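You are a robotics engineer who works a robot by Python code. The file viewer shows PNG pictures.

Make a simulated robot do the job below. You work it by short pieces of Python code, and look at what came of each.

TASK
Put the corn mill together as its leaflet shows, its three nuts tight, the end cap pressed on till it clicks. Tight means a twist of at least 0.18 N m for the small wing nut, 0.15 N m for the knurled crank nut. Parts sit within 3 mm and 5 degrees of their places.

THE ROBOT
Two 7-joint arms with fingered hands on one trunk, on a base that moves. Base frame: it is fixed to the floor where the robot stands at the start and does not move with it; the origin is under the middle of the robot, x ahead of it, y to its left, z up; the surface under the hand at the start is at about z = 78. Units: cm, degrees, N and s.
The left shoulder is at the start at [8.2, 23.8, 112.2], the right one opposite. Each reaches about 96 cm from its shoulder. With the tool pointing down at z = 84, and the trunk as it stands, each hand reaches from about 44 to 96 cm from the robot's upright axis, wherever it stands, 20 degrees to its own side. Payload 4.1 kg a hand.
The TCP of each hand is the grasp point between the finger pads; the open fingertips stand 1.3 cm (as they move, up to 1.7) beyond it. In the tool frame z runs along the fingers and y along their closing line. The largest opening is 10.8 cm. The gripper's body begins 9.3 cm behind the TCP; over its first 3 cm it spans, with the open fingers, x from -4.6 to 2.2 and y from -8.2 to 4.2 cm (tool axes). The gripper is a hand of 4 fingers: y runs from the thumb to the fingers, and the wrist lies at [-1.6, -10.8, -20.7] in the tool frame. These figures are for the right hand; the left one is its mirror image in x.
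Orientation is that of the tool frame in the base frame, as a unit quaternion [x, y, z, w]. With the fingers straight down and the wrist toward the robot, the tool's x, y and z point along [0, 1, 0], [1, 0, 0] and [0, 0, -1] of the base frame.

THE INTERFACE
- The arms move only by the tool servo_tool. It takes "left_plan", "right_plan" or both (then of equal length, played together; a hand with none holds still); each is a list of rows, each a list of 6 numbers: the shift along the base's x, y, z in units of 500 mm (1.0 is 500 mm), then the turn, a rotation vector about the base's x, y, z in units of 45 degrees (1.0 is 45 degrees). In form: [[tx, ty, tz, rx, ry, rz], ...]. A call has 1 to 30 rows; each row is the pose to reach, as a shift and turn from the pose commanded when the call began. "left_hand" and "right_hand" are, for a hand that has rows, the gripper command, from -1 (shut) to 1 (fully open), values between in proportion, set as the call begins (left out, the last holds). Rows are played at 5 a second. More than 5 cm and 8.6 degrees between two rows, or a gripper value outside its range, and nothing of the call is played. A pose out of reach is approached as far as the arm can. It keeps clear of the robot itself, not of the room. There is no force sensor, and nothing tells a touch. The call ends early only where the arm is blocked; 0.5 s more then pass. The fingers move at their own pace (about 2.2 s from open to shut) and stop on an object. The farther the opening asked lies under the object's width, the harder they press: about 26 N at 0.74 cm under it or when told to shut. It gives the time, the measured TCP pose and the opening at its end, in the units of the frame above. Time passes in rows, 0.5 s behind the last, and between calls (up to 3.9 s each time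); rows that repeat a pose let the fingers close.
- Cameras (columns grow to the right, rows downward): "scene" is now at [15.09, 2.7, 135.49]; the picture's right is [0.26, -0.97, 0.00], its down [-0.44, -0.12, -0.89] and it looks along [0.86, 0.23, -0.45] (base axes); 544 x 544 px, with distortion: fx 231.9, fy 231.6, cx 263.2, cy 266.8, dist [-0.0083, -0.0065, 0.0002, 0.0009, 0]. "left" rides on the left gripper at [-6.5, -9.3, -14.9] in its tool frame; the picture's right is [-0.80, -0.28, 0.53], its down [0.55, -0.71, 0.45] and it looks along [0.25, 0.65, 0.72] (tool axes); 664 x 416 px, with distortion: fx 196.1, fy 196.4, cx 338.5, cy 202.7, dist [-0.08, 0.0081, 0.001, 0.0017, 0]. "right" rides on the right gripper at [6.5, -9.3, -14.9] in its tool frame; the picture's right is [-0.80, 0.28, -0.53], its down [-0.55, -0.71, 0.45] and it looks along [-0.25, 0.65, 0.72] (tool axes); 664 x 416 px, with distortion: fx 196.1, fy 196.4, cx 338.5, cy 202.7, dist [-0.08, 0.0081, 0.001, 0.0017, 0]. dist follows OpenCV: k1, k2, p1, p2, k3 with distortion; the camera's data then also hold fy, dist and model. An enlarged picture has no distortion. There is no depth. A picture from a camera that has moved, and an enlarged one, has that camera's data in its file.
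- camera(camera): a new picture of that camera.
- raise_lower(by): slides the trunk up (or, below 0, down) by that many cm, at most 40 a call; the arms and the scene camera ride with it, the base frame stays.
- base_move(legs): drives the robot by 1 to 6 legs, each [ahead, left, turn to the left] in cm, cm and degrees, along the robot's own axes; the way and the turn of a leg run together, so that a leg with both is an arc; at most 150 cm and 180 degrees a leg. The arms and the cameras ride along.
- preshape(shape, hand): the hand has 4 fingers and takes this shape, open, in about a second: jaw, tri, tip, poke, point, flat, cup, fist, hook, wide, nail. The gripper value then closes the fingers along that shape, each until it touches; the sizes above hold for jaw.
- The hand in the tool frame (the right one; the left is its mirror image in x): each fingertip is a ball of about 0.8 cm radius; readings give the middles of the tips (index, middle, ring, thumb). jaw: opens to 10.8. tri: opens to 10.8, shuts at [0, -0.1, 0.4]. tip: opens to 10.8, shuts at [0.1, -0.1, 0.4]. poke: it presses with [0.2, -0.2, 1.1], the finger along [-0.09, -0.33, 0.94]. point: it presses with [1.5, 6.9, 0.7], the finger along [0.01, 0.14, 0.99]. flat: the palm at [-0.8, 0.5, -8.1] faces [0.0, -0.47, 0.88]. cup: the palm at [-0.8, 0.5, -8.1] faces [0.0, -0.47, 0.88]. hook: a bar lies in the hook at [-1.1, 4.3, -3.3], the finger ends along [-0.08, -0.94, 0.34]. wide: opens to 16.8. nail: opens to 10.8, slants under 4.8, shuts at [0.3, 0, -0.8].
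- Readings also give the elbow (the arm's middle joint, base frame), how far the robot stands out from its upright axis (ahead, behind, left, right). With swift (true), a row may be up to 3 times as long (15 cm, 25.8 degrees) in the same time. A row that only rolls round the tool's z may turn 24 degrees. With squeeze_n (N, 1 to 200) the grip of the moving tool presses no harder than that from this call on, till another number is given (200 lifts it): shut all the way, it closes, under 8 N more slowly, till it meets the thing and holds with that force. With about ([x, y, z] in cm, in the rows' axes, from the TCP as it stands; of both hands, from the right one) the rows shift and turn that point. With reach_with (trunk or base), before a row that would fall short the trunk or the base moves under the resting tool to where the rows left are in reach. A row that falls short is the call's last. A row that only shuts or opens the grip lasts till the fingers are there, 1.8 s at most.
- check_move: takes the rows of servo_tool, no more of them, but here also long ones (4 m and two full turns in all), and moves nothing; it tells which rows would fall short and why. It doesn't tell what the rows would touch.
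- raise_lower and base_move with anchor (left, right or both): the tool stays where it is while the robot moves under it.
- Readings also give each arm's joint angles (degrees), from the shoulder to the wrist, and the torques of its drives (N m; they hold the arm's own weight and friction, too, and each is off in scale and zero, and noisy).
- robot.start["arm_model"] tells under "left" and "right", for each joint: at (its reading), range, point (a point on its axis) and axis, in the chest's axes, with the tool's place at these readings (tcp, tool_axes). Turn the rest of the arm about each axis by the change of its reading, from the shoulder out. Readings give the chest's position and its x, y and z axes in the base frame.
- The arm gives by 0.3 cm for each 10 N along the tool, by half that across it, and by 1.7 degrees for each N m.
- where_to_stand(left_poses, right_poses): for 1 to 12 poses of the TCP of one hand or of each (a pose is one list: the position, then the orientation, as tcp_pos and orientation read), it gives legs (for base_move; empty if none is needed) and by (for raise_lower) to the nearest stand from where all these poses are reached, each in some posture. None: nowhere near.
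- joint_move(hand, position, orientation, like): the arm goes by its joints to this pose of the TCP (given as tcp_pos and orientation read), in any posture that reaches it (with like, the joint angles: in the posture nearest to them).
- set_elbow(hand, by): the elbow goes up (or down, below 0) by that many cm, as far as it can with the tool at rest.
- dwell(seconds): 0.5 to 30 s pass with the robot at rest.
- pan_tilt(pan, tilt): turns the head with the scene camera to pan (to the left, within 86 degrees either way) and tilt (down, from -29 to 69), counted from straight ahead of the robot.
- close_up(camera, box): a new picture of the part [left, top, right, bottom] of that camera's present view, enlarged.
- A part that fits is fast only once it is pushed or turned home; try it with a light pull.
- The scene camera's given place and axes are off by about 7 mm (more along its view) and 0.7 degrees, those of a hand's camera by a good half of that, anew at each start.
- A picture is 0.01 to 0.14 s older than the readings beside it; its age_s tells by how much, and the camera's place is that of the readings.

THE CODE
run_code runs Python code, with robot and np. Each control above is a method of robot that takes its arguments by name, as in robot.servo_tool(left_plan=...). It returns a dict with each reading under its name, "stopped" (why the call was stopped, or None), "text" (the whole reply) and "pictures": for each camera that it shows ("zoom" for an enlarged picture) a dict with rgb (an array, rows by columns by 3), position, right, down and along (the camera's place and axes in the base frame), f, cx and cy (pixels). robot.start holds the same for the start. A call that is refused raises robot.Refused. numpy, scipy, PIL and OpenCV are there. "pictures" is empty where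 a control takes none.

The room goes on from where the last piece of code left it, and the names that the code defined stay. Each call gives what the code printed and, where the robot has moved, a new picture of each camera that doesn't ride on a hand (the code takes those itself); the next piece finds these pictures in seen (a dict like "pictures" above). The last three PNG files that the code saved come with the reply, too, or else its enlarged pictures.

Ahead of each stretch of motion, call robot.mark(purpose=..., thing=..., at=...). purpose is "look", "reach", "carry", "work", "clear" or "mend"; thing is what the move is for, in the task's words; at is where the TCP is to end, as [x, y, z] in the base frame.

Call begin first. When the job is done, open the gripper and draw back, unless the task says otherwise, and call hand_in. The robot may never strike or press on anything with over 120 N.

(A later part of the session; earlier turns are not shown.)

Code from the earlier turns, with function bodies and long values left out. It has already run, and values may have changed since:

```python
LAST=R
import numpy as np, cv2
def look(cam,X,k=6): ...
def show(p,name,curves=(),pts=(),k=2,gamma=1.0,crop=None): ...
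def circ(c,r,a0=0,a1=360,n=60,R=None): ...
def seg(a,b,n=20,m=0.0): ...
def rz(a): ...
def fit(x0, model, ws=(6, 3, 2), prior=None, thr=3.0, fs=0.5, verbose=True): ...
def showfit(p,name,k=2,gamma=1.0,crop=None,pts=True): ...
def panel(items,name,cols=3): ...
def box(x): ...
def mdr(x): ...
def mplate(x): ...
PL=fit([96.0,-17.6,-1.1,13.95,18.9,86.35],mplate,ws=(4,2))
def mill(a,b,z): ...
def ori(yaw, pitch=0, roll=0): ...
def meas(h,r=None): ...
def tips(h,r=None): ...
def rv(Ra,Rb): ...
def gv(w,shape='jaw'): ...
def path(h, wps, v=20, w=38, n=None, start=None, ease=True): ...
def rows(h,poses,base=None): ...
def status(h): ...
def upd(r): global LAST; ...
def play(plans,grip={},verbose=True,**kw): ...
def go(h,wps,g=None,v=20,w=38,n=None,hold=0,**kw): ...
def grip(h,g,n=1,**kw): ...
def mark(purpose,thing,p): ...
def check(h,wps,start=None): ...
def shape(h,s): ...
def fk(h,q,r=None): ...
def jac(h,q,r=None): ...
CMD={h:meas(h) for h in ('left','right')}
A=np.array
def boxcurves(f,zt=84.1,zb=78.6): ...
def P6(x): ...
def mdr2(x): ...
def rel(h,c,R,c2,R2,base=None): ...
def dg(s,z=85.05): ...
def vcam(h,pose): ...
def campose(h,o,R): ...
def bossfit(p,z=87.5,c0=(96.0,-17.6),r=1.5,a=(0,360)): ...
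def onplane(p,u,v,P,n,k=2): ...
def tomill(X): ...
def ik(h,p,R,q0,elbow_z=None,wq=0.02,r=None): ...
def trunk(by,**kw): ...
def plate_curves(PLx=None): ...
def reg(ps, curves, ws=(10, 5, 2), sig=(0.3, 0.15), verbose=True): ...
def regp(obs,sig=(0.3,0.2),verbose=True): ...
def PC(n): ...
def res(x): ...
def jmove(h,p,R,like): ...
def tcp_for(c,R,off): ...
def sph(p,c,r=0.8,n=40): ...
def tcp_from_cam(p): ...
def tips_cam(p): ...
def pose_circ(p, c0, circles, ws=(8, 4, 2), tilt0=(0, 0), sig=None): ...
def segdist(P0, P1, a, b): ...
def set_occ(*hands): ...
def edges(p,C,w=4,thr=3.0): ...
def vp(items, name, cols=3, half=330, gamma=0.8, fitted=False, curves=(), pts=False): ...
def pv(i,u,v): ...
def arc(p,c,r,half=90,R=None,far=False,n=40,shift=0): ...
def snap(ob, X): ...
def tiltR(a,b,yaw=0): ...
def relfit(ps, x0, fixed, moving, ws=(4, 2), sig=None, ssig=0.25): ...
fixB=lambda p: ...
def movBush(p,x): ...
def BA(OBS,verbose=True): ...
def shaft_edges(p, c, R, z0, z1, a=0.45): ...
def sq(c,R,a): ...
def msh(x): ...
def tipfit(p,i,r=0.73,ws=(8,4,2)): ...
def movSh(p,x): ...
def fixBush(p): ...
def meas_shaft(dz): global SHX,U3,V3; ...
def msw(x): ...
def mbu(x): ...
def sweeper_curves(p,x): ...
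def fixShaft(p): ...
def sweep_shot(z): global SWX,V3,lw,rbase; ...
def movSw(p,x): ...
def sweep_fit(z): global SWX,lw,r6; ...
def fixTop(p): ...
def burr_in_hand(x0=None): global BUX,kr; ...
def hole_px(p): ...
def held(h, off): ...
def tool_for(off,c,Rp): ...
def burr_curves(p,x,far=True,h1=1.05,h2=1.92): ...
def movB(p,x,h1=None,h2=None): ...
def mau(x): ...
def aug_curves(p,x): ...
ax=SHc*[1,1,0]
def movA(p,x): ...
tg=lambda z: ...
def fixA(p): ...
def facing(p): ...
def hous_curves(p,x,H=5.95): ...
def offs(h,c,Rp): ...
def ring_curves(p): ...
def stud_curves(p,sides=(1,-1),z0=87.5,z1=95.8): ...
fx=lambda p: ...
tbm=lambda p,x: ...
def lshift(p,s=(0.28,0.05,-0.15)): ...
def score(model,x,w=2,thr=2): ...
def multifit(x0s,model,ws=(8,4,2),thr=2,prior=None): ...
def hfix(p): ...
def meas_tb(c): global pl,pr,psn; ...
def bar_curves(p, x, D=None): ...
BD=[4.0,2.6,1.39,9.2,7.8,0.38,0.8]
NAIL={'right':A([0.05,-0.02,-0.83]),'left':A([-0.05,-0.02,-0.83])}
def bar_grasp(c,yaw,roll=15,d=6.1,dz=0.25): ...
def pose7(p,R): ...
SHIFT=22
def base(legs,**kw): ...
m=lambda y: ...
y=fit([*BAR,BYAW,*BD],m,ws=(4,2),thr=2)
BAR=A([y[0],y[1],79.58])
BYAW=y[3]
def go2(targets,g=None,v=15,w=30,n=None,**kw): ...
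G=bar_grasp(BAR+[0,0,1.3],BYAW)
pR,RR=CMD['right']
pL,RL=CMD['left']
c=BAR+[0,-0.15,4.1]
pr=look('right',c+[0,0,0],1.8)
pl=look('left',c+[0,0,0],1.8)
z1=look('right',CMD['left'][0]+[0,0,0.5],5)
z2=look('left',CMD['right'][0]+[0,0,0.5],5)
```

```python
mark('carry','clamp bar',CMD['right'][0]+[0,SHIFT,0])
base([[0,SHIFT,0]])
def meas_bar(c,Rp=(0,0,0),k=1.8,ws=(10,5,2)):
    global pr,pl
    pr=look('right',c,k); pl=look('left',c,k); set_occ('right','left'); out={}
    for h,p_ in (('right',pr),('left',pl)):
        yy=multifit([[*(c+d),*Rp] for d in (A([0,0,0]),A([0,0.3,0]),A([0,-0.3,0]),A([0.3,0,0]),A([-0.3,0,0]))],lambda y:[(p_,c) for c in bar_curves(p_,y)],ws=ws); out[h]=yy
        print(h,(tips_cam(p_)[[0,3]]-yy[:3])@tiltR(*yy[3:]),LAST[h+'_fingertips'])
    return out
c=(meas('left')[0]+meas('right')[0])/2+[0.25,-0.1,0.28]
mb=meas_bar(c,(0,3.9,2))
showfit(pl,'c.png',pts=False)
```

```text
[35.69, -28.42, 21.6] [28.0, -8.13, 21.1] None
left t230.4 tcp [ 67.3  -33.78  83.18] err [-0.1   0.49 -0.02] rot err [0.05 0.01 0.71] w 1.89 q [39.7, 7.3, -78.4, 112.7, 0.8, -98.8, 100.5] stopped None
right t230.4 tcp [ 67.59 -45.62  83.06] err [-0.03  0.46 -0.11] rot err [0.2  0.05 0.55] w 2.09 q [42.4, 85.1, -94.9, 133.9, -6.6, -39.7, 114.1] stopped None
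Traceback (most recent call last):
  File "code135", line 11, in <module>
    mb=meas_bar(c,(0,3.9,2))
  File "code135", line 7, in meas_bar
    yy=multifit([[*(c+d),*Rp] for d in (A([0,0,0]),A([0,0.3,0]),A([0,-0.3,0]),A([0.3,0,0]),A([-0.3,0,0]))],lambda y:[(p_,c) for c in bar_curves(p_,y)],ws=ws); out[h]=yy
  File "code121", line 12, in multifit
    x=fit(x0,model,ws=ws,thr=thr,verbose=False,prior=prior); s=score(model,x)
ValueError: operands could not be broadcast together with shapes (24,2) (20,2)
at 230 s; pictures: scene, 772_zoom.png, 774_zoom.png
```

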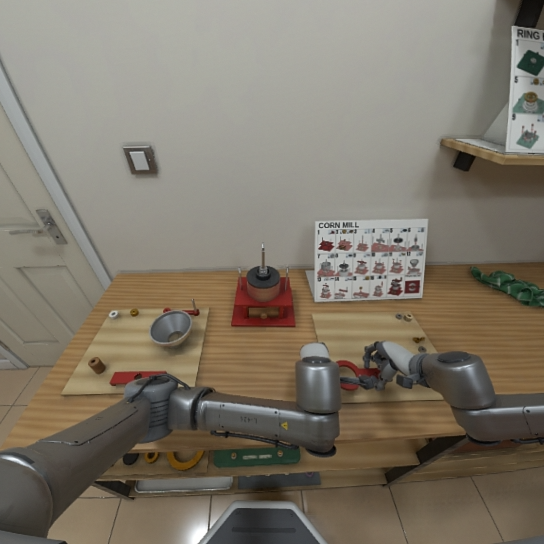

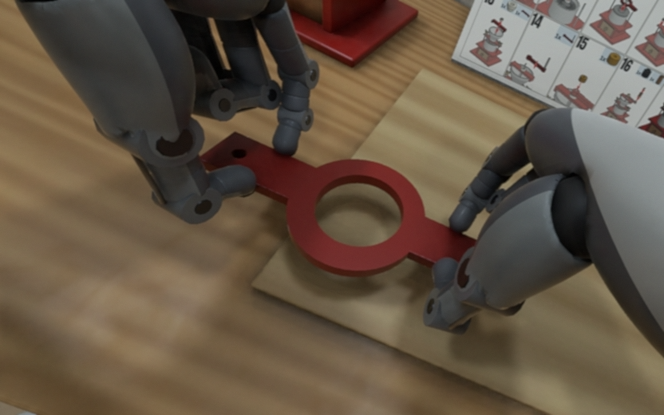

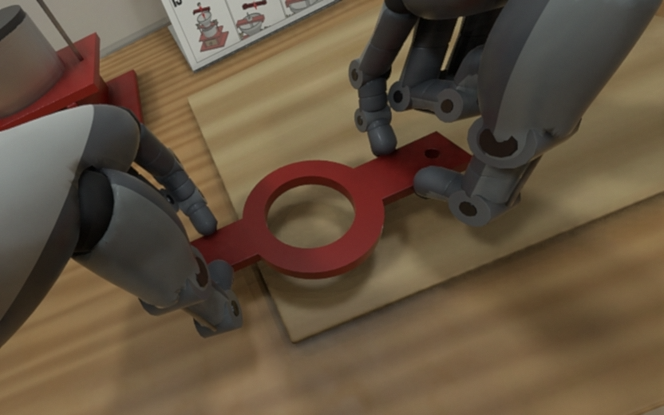

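```python
for h in CMD: CMD[h]=(meas(h)[0],rz(0.55)@CMD[h][1])
def bar_curves(p,x,D=None):
    ro,ri,hw,hl,hp,hr,th=BD if D is None else D
    c=A(x[:3]); R=tiltR(*x[3:6]); W=lambda a,b,z=0:c+R@A([a,b,z]); o,_=p.pose(); ol=R.T@(o-c)
    a0=np.degrees(np.arccos(hw/ro)); y0=np.sqrt(ro*ro-hw*hw); out=[circ(c,ri,R=R),circ(c,ro,-a0+4,a0-4,30,R),circ(c,ro,180-a0+4,180+a0-4,30,R)]
    for sy in (1,-1):
        out.append(circ(W(0,sy*hp),hr,n=24,R=R)); out.append(seg(W(-hw,sy*hl),W(hw,sy*hl),12,.1))
        for sx in (1,-1): out.append(seg(W(sx*hw,sy*y0),W(sx*hw,sy*hl),20,.08))
        out.append(seg(W(-hw,sy*(y0+1),-th),W(-hw,sy*hl,-th),20,.08))
    out.append(arc(p,W(0,0,-th),ri,45,R,far=True,n=24)); out.append(circ(W(0,0,-th),ro,145,215,24,R))
    return out
mb=meas_bar(c,(0,3.9,2))
z1=look('right',CMD['left'][0]+[0,0,0.5],5); z2=look('left',CMD['right'][0]+[0,0,0.5],5)
show(z1,'a.png',k=2,gamma=0.7); show(z2,'b.png',k=2,gamma=0.7)
```

```text
fit [ 67.62 -39.83  83.29   0.16   2.69   2.11] n 227 med px 0.14
right [[ 1.78 -5.89  0.59]
 [-1.98 -6.08  0.58]] [[0.19, 1.93, -0.67], [-0.93, -0.29, -6.28], [-2.76, -0.39, -7.21], [0.05, -1.83, -0.88]]
fit [ 67.59 -39.71  83.3   -0.03   2.82   1.95] n 222 med px 0.16
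left [[ 1.59  5.91  0.51]
 [-2.12  6.14  0.57]] [[-0.18, 1.68, -0.68], [0.95, -0.28, -6.34], [2.71, -0.46, -7.11], [-0.02, -2.02, -0.98]]
at 230 s; pictures: a.png, b.png
```

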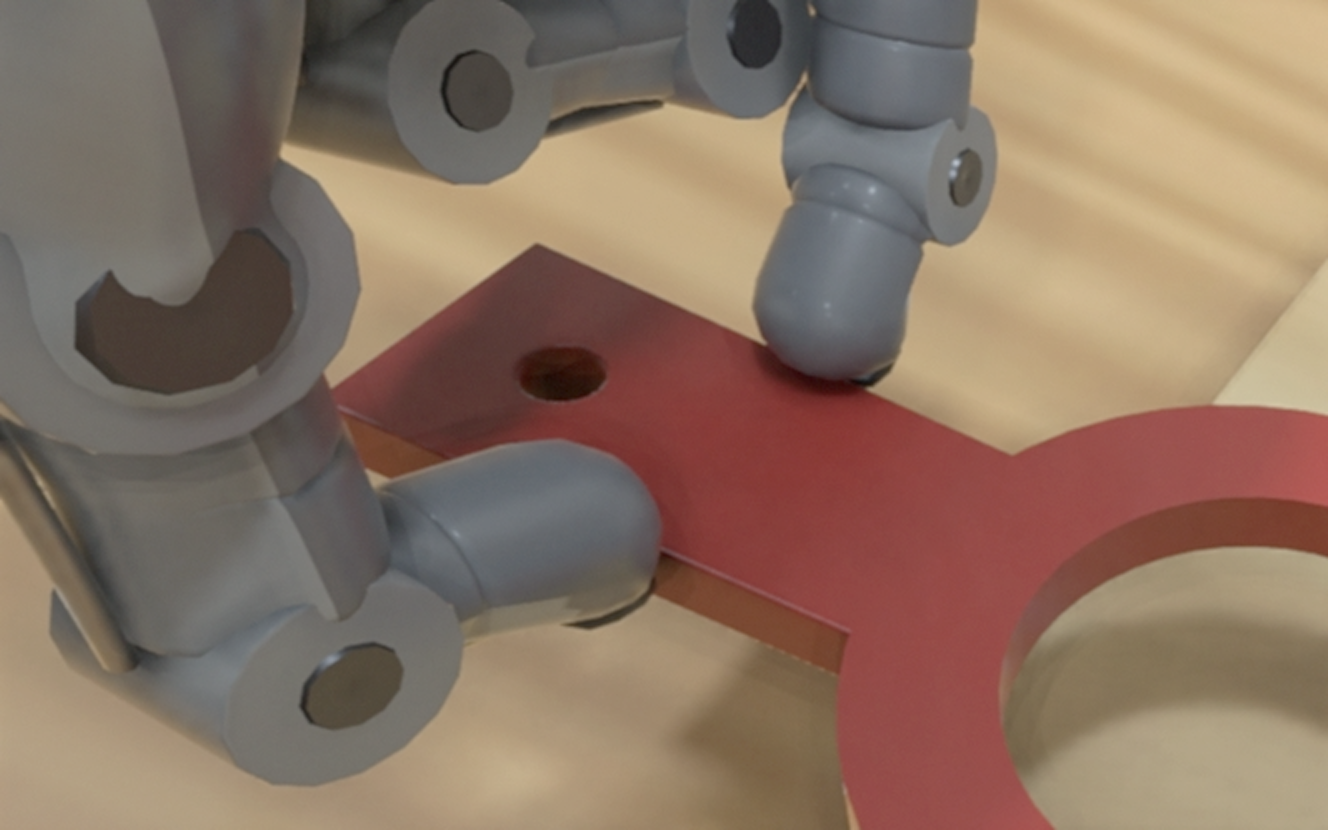

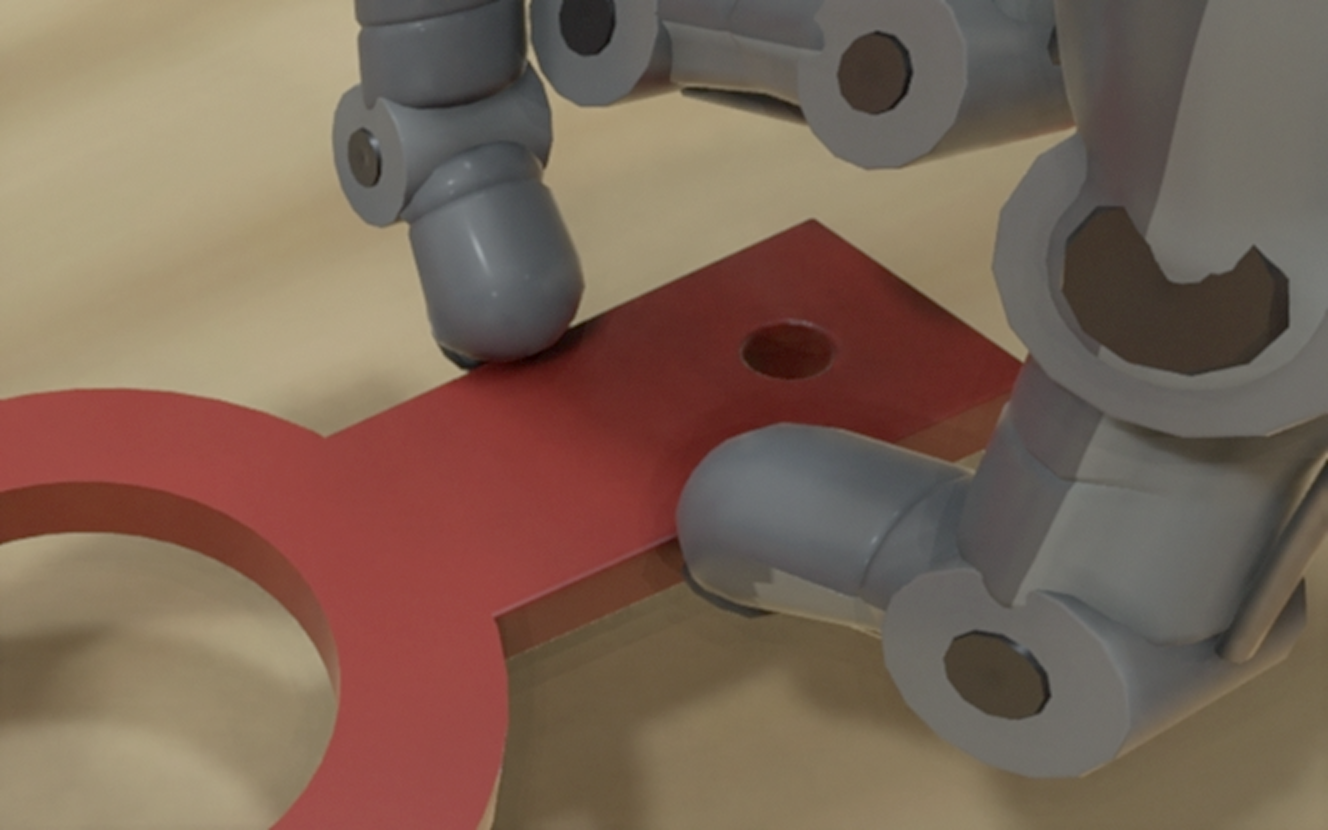

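```python
xb=(mb['left']+mb['right'])/2
cb=xb[:3]; Rb=tiltR(*xb[3:])
BASE2={h:CMD[h] for h in CMD}
def barposes(ps,cb,Rb,base): return {h:[rel(h,cb,Rb,c,R,base[h]) for c,R in ps] for h in base}
Rm=rz(-0.6)
ps_=path('right',[(A([73,-32,95]),tiltR(0,1.5,1)),(A([84,-22,107]),Rm),(A([93.5,-18.2,108.6]),Rm),(A([95.98,-17.73,106.5]),Rm),(A([95.98,-17.73,98.1]),Rm)],v=11,start=(cb,Rb))
print(len(ps_)); print(A([c for c,_ in ps_])[12:])
pl2=barposes(ps_,cb,Rb,BASE2)
r=robot.check_move(left_plan=rows('left',pl2['left'][:30]),right_plan=rows('right',pl2['right'][:30])); print(r['text'])
```

```text
27
[[ 79.23 -25.48 103.72]
 [ 80.62 -24.32 105.03]
 [ 82.1  -23.22 106.11]
 [ 83.65 -22.21 106.88]
 [ 85.4  -21.25 107.4 ]
 [ 87.45 -20.29 107.88]
 [ 89.66 -19.4  108.27]
 [ 91.82 -18.66 108.52]
 [ 93.77 -18.14 108.57]
 [ 95.76 -17.77 107.11]
 [ 95.98 -17.73 105.31]
 [ 95.98 -17.73 103.3 ]
 [ 95.98 -17.73 101.  ]
 [ 95.98 -17.73  99.06]
 [ 95.98 -17.73  98.1 ]]
every row is in reach
left fingertips at the last pose, as now bent (base frame): [[95.0, 25.0, 98.7], [92.0, 26.7, 103.7], [91.2, 28.3, 104.1], [91.5, 23.9, 98.7]]
right fingertips at the last pose, as now bent (base frame): [[99.4, 13.9, 98.8], [98.0, 10.7, 103.8], [98.6, 8.9, 104.1], [95.9, 12.4, 98.7]]
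at 230 s; pictures: scene
```

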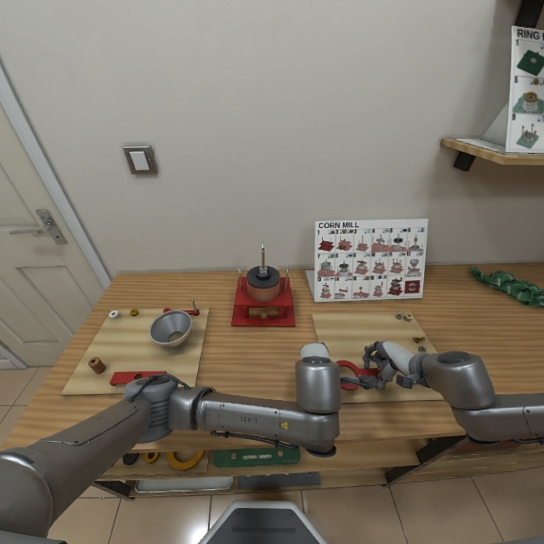

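```python
mill_s0=look('scene',ax+[0,0,93],6)
mark('carry','clamp bar',pl2['right'][-1][0])
play(pl2)
c=A([95.98,-17.73,98.1])
mb=meas_bar(c,(0,0,-0.6),k=1.7)
psn=look('scene',ax+[0,0,94],6)
st=[seg(mill(0,7.8*b,93),mill(0,7.8*b,96.7)) for b in (1,-1)]
show(pr,'a.png',bar_curves(pr,mb['right'])+st,k=2,gamma=0.8); show(pl,'b.png',bar_curves(pl,mb['left'])+st,k=2,gamma=0.8); show(psn,'c.png',st,k=2)
```

```text
left t237.1 tcp [ 95.94 -11.76  97.92] err [-0.02 -0.03 -0.04] rot err [ 0.24 -0.07  0.34] w 1.92 q [51.3, 30.3, -42.3, 101.6, 31.8, -80.2, 64.8] stopped None
right t237.1 tcp [ 95.69 -23.68  97.99] err [-0.02 -0.11  0.12] rot err [ 0.19 -0.07  0.01] w 2.05 q [81.5, 48.4, -89.9, 104.4, 43.2, -52.8, 99.1] stopped None
fit [ 95.9  -17.56  98.06  -0.21  -0.73  -0.5 ] n 213 med px 0.26
right [[ 1.69 -5.94  0.66]
 [-1.92 -6.11  0.58]] [[0.19, 1.78, -0.79], [-0.93, -0.29, -6.28], [-2.76, -0.39, -7.21], [0.05, -1.83, -0.88]]
fit [ 95.97 -17.72  98.21   0.22  -0.45  -0.3 ] n 213 med px 0.16
left [[ 1.61  5.93  0.49]
 [-2.1   6.17  0.58]] [[-0.18, 1.68, -0.68], [0.95, -0.28, -6.34], [2.71, -0.46, -7.11], [-0.02, -2.02, -0.98]]
at 237 s; pictures: scene, a.png, b.png, c.png
```

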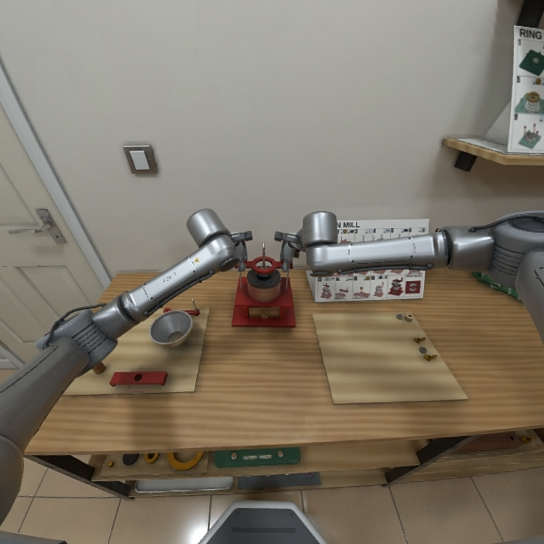

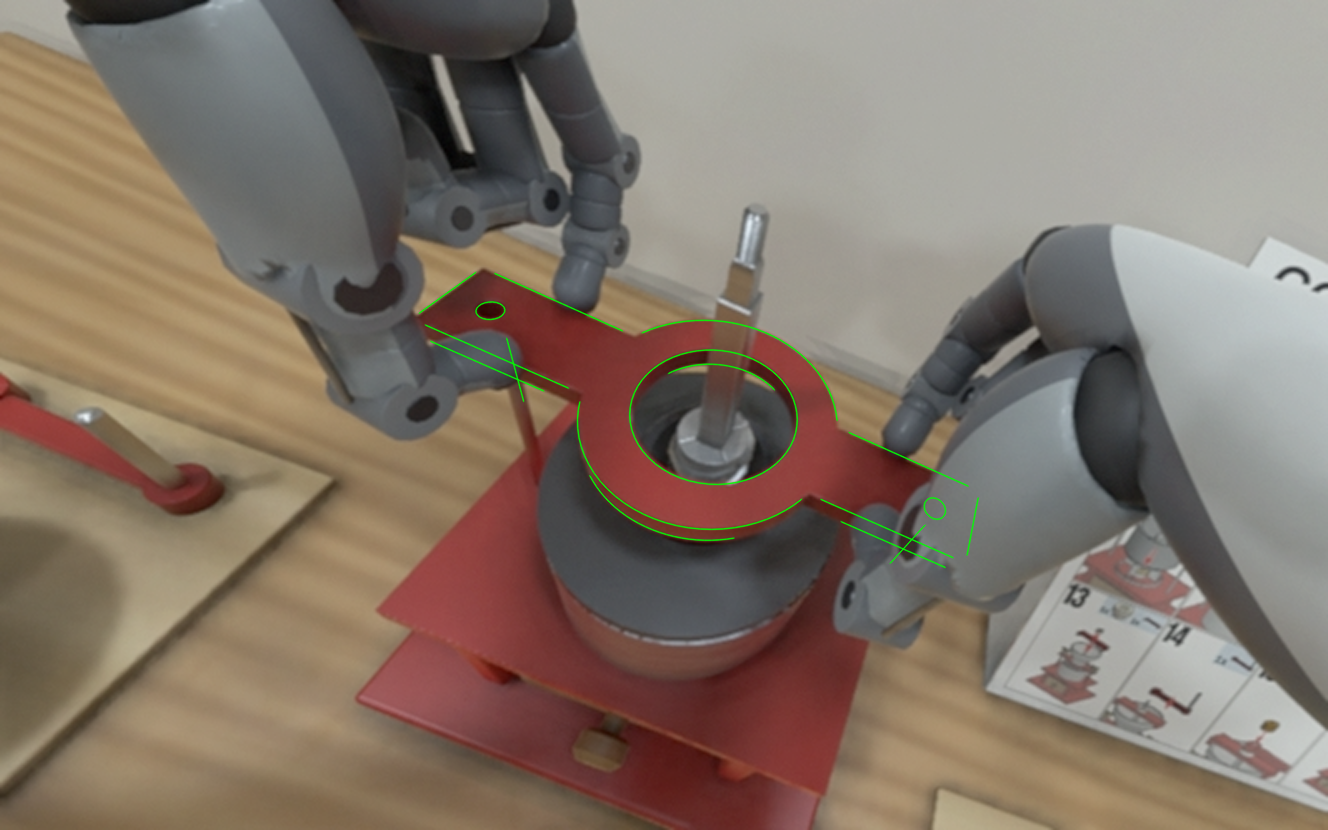

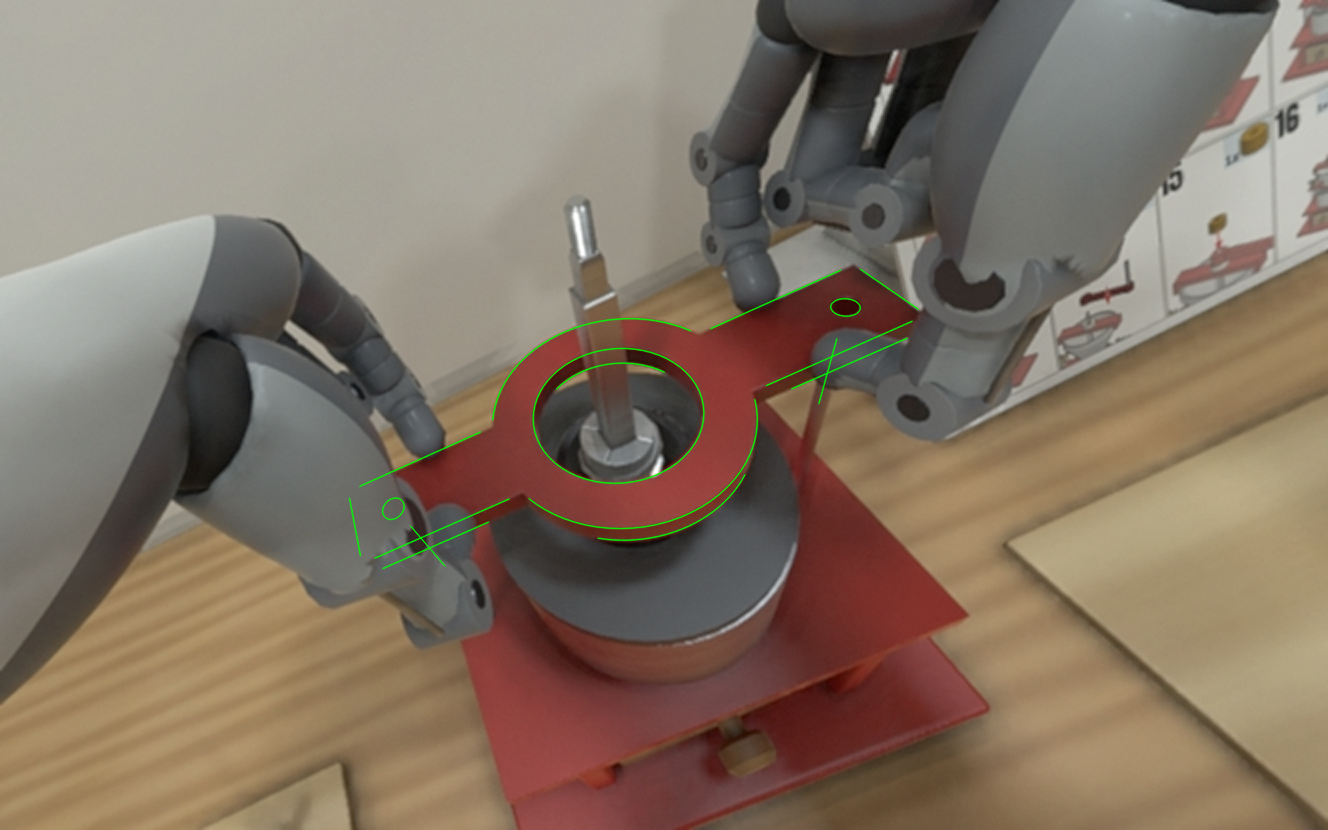

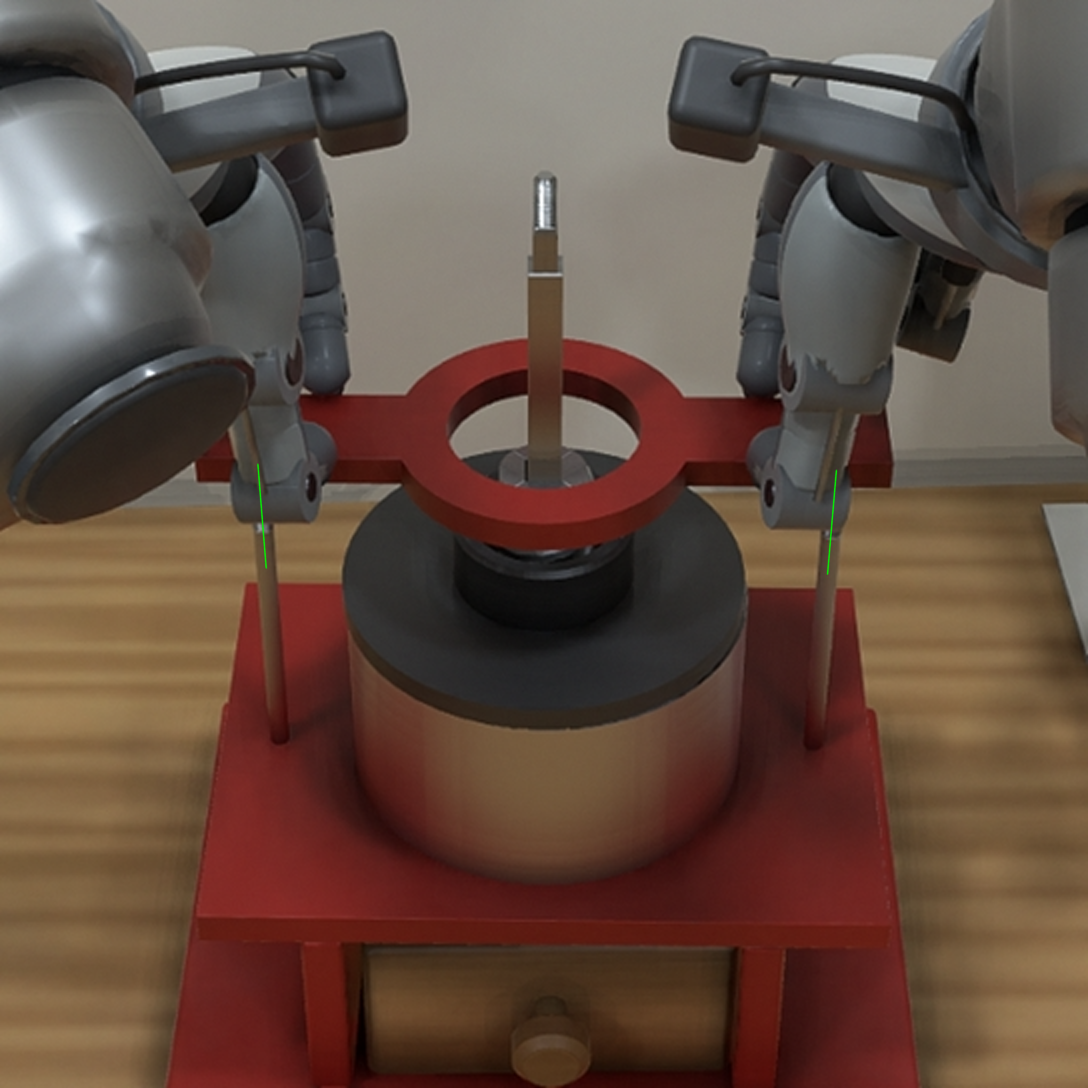

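```python
zr=look('right',mill(0,7.8,94),4); zl=look('left',mill(0,-7.8,94),4)
PS=[pr,pl,psn,zr,zl]
def mfix(p):
    f=box([*PL[:6],0]); z=PL[5]
    out=[seg(f(1,1,z),f(-1,1,z),m=.05),seg(f(1,-1,z),f(-1,-1,z),m=.05),seg(f(-1,1,z),f(-1,-1,z),m=.05)]
    if p.cam=='scene': out+=[seg(f(1,1,z),f(1,.65,z),m=.05),seg(f(1,-1,z),f(1,-.65,z),m=.05)]+stud_curves(p,z0=87.2,z1=94.2)
    else: out=[out[2]]+stud_curves(p,sides=(1,) if p.cam=='right' else (-1,),z0=88.5,z1=93.2)+[out[0] if p.cam=='right' else out[1]]
    return out
def mov(p,x):
    c=A([x[6],x[7],93.05])
    return bar_curves(p,x[:6])+[arc(p,c,5.58,75,n=50)]
set_occ('right','left')
x=relfit(PS,[95.95,-17.68,98.13,0,-0.6,-0.4,96.0,-17.68],mfix,mov,ws=(6,3,2),ssig=0.15)
Rb=tiltR(*x[3:6])
for b in (1,-1): print('hole-stud',x[:3]+Rb@A([0,7.8*b,-0.8])-mill(0,7.8*b,96.7))
vp([(zr,mill(0,7.8,94),1.6),(zl,mill(0,-7.8,94),1.6),(psn,ax+[0,0,92],1.2)],'a.png',fitted=True,half=330)
```

```text
fit [ 96.01 -17.67  98.05  -0.08  -0.29  -0.49  95.93 -17.69   0.05   0.03  -0.16   0.12  -0.07  -0.04   0.01  -0.01  -0.01] n 1504 med px 0.39
hole-stud [-0.03  0.07  0.54]
hole-stud [-0.    0.07  0.56]
at 237 s; pictures: a.png
```

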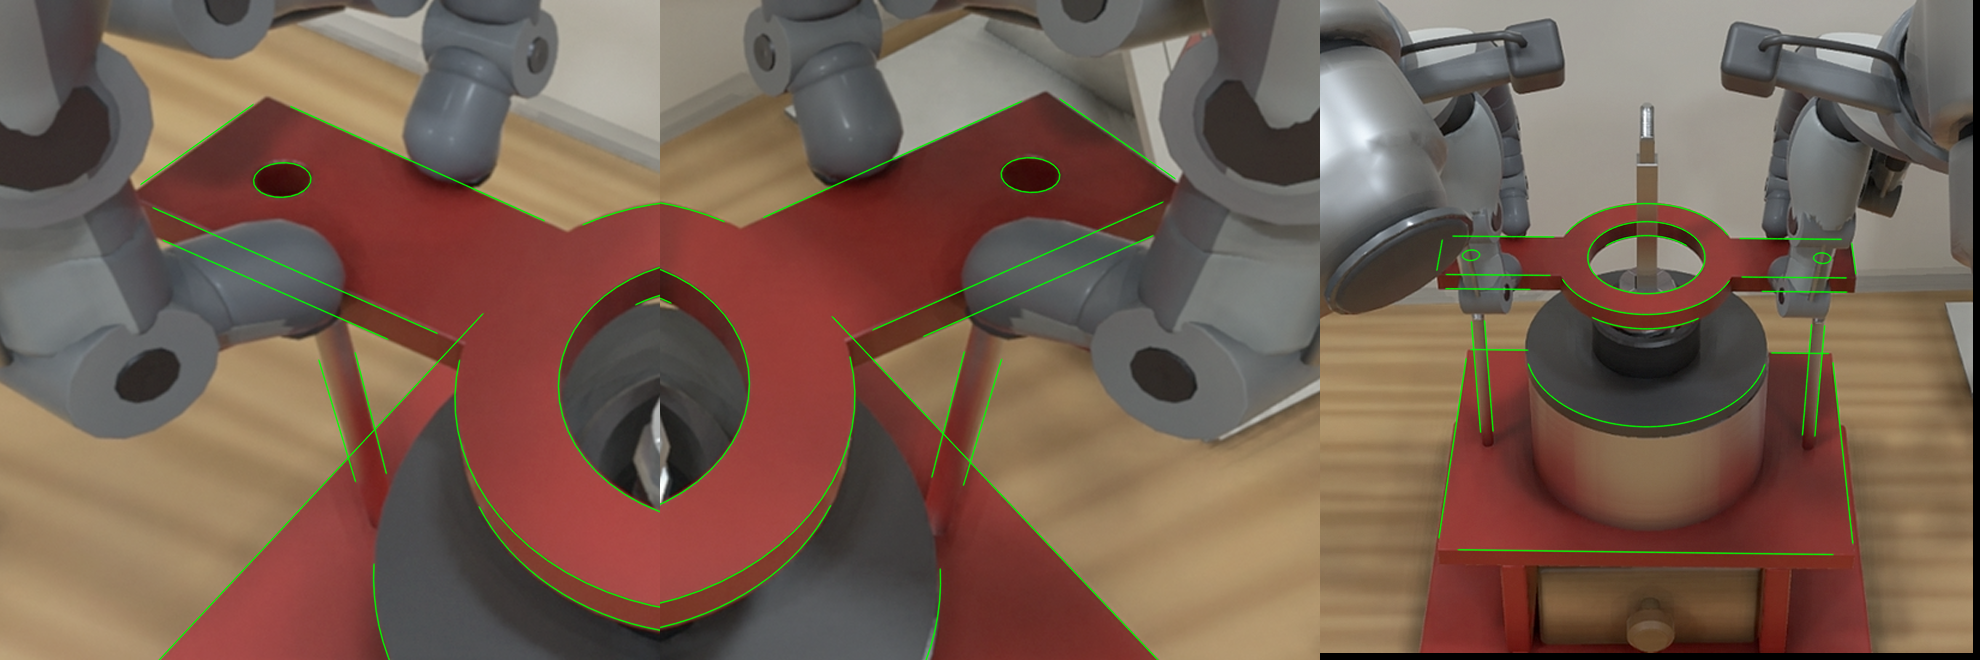

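```python
mark('carry','clamp bar',CMD['right'][0]+[0,0,-4.2])
play({h:[(CMD[h][0]+[0,-0.05,-z],CMD[h][1]) for z in (0.25,0.55,0.85,1.2,1.6,1.9)] for h in CMD})
c=A([96.0,-17.72,96.15])
mb=meas_bar(c,(0,0,-0.6),k=1.7,ws=(5,2))
zr=look('right',mill(0,7.8,95),4); zl=look('left',mill(0,-7.8,95),4); psn=look('scene',ax+[0,0,94],6)
vp([(zr,mill(0,7.8,95),1.6),(zl,mill(0,-7.8,95),1.6),(psn,ax+[0,0,93],1.2)],'a.png',half=330)
```

```text
left t238.8 tcp [ 95.91 -11.68  95.97] err [-0.05  0.11 -0.09] rot err [ 0.25 -0.08  0.25] w 1.92 q [49.7, 29.7, -43.1, 100.5, 30.2, -78.1, 64.6] stopped None
right t238.8 tcp [ 95.81 -23.45  96.1 ] err [0.1  0.18 0.13] rot err [ 0.1  -0.13  0.  ] w 2.07 q [79.9, 47.5, -90.8, 103.3, 40.7, -51.8, 100.3] stopped None
fit [ 96.02 -17.61  96.15  -0.26  -1.05  -0.8 ] n 217 med px 0.25
right [[ 1.74 -5.89  0.74]
 [-1.87 -6.11  0.62]] [[0.24, 1.79, -0.84], [-0.93, -0.29, -6.28], [-2.76, -0.39, -7.21], [0.05, -1.83, -0.88]]
fit [ 96.04 -17.79  96.21   0.04  -1.07  -0.55] n 201 med px 0.22
left [[ 1.61  5.94  0.52]
 [-2.1   6.15  0.65]] [[-0.18, 1.68, -0.68], [0.95, -0.28, -6.34], [2.71, -0.46, -7.11], [-0.02, -2.02, -0.98]]
at 239 s; pictures: scene, a.png
```

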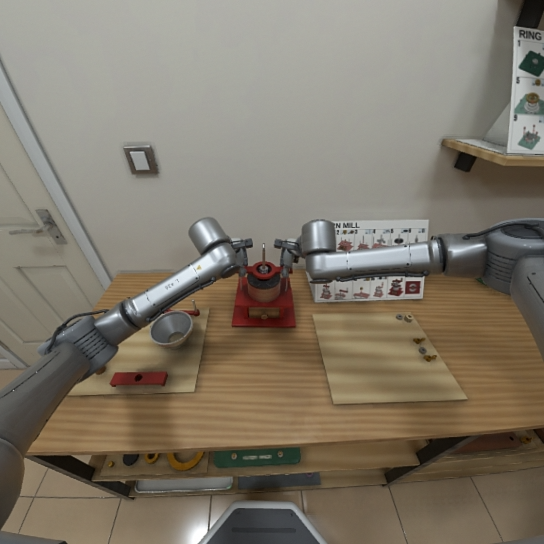

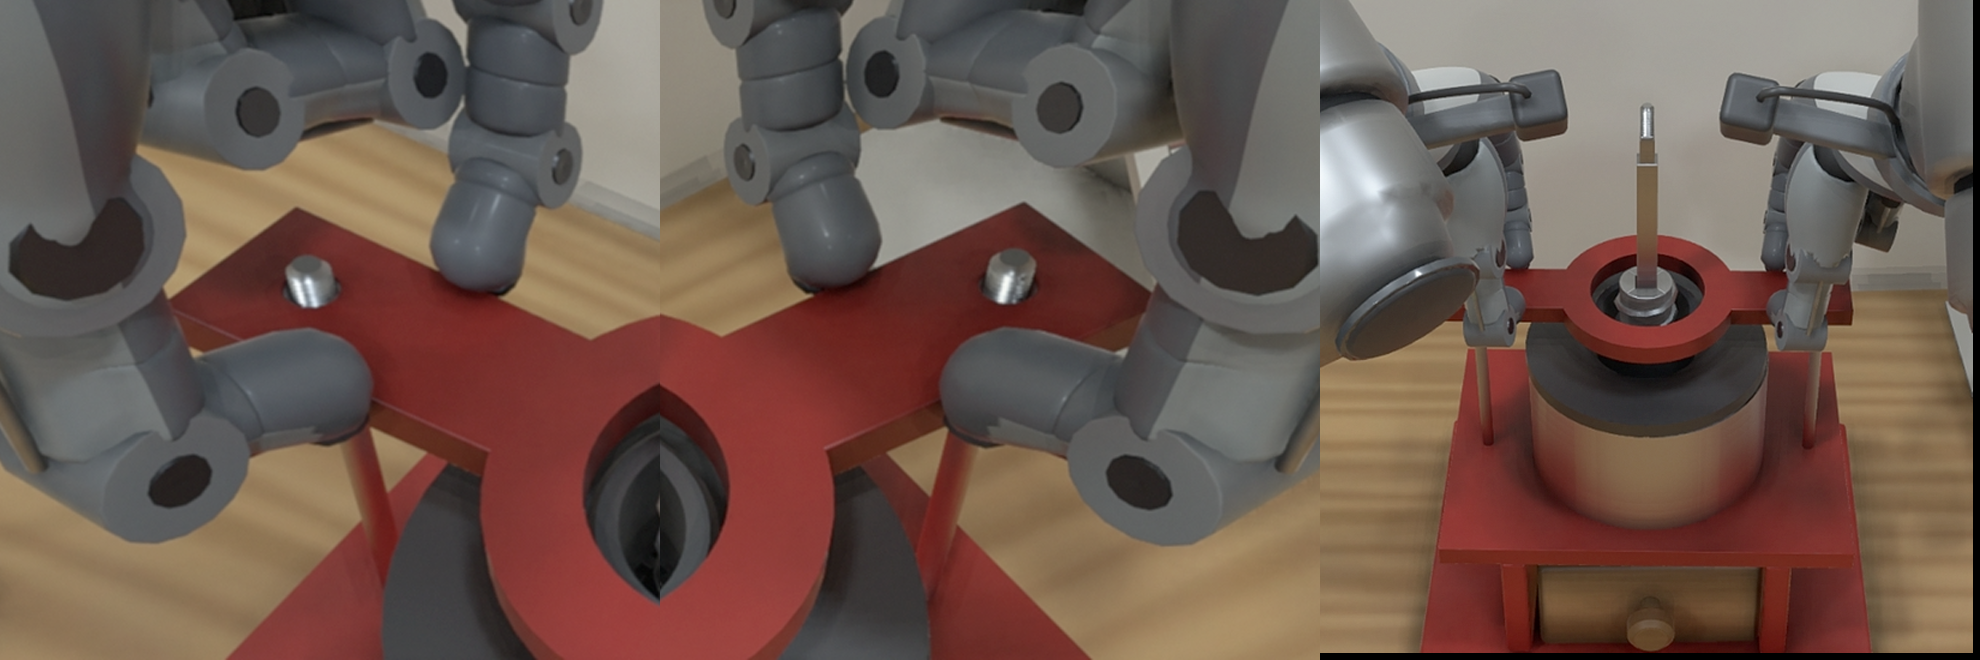

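```python
play({h:[(CMD[h][0]+[0,0,-z],CMD[h][1]) for z in (0.35,0.75,1.2,1.7,2.1,2.35)] for h in CMD})
c=A([96.0,-17.72,93.87])
mb=meas_bar(c,(0,0,-0.6),k=1.7,ws=(5,2))
zr=look('right',mill(0,6,94),3); zl=look('left',mill(0,-6,94),3); psn=look('scene',ax+[0,0,94],6)
vp([(zr,mill(0,6,94),1.6),(zl,mill(0,-6,94),1.6),(psn,ax+[0,0,93],1.5)],'a.png',half=330)
```

```text
left t240.4 tcp [ 95.9  -11.69  93.79] err [-0.06  0.09  0.08] rot err [ 0.31 -0.2   0.1 ] w 1.92 q [48.1, 29.1, -44.0, 99.1, 28.5, -75.8, 64.3] stopped None
right t240.4 tcp [ 95.71 -23.73  93.88] err [-0.   -0.1   0.26] rot err [ 0.02 -0.04  0.08] w 2.06 q [77.5, 46.4, -90.8, 101.9, 38.1, -51.1, 100.6] stopped None
fit [ 95.92 -17.72  93.98  -0.79  -0.9   -0.64] n 207 med px 0.27
right [[ 1.71 -5.88  0.71]
 [-1.91 -6.09  0.58]] [[0.24, 1.79, -0.84], [-1.02, -0.23, -6.46], [-2.76, -0.39, -7.21], [0.05, -1.83, -0.88]]
fit [ 95.92 -17.6   94.04  -0.12  -0.82  -0.45] n 202 med px 0.25
left [[ 1.61  5.86  0.47]
 [-2.1   6.1   0.57]] [[-0.18, 1.68, -0.68], [0.98, -0.18, -6.35], [2.71, -0.46, -7.11], [-0.02, -2.02, -0.98]]
at 240 s; pictures: scene, a.png
```

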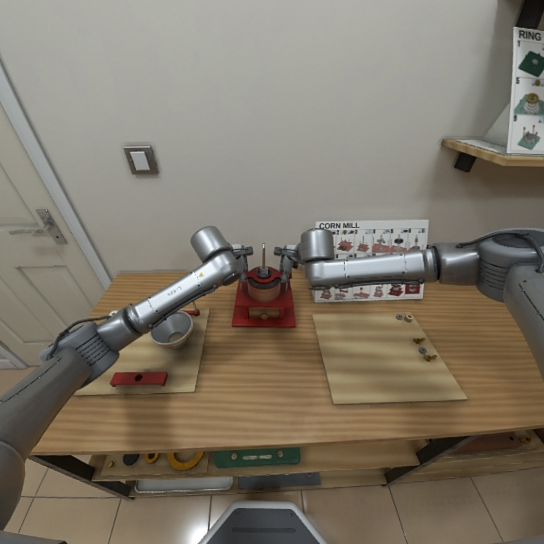

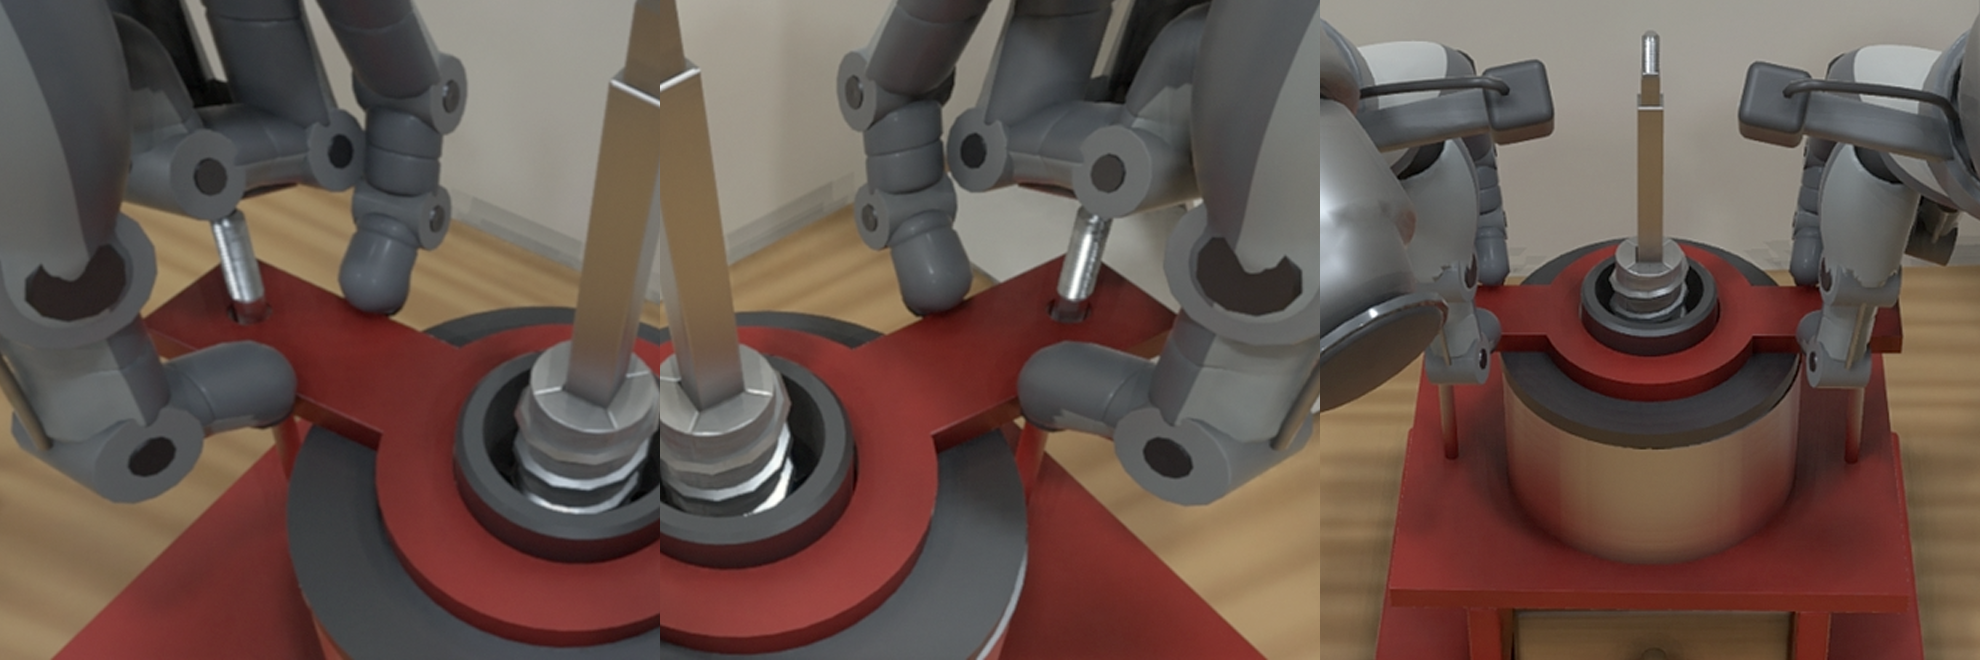

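```python
pR,RR=CMD['right']; pL,RL=CMD['left']
mark('clear','clamp bar',pR+[0,-1,4])
play({'right':[(pR+[0,0,z],RR) for z in (0,0.15,0.9,2.2,3.8)],'left':[(pL+[0,0,z],RL) for z in (0,0.15,0.9,2.2,3.8)]},{'left':gv(3.6),'right':gv(3.4)},squeeze_n=200)
SPA=A([90.38,-65.26,79.62]); SPB=A([77.29,-66.55,79.62])
Rs=ori(-20,0,0); hov=tcp_for(SPA+[0,0,2.2],Rs,NAIL['right'])
PARK=(A([100.4,7.2,104.9]),ori(-35,22))
wr=[(pR+[-4,-6,7],RR),(A([88,-48,95]),ori(-10,0,7)),(hov+[-0.3,1.5,3],Rs),(hov,Rs)]
wl=[(pL+[1,6,8],RL),PARK]
r1=check('right',wr); r2=check('left',wl)
if 'every row' in r1['text'] and 'every row' in r2['text']:
    mark('reach','spacer',hov)
    go2({'right':wr,'left':wl},v=20,w=35)
    pr=look('right',SPA+[0,0,0.5],5); psn=look('scene',SPA,6)
    mill_s=look('scene',ax+[0,0,93],6); mill_l=look('left',ax+[0,0,94],3)
    show(pr,'a.png',[circ(SPA,1.1)],pr.proj(tips('right')),k=2); vp([(mill_s,ax+[0,0,94],1.8),(mill_l,ax+[0,0,94],2)],'b.png',cols=2,half=420)
```

```text
right t243.4 tcp [ 95.63 -23.78  97.46] err [-0.08 -0.16  0.04] rot err [ 0.19 -0.07  0.01] w 3.4 q [81.4, 48.4, -90.5, 104.3, 42.5, -52.3, 99.7] stopped None
left t243.4 tcp [ 95.84 -11.82  97.65] err [-0.12 -0.04  0.14] rot err [ 0.34 -0.02  0.24] w 3.62 q [51.2, 30.4, -43.0, 101.2, 31.6, -79.4, 65.1] stopped None
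4 rows: every row is in reach
right fingertips at the last pose, as now bent (base frame): [[110.5, -27.3, 81.9], [107.7, -28.5, 86.2], [107.3, -30.2, 87.1], [105.5, -27.7, 82.0]]
3 rows: every row is in reach
left fingertips at the last pose, as now bent (base frame): [[92.7, 43.1, 106.6], [88.6, 45.2, 109.5], [88.3, 47.0, 110.1], [88.0, 44.4, 104.7]]
right t247.3 tcp [ 90.32 -65.41  81.01] err [-0.06 -0.1   0.02] rot err [ 0.16  0.2  -0.3 ] w 3.4 q [60.5, 73.2, -97.6, 94.3, 32.1, -38.7, 95.5] stopped None
left t247.3 tcp [100.32   7.19 104.97] err [-0.08 -0.01  0.07] rot err [0.13 0.13 0.34] w 3.62 q [46.7, 54.1, -31.3, 99.1, 63.7, -50.0, 8.5] stopped None
at 247 s; pictures: scene, a.png, b.png
```

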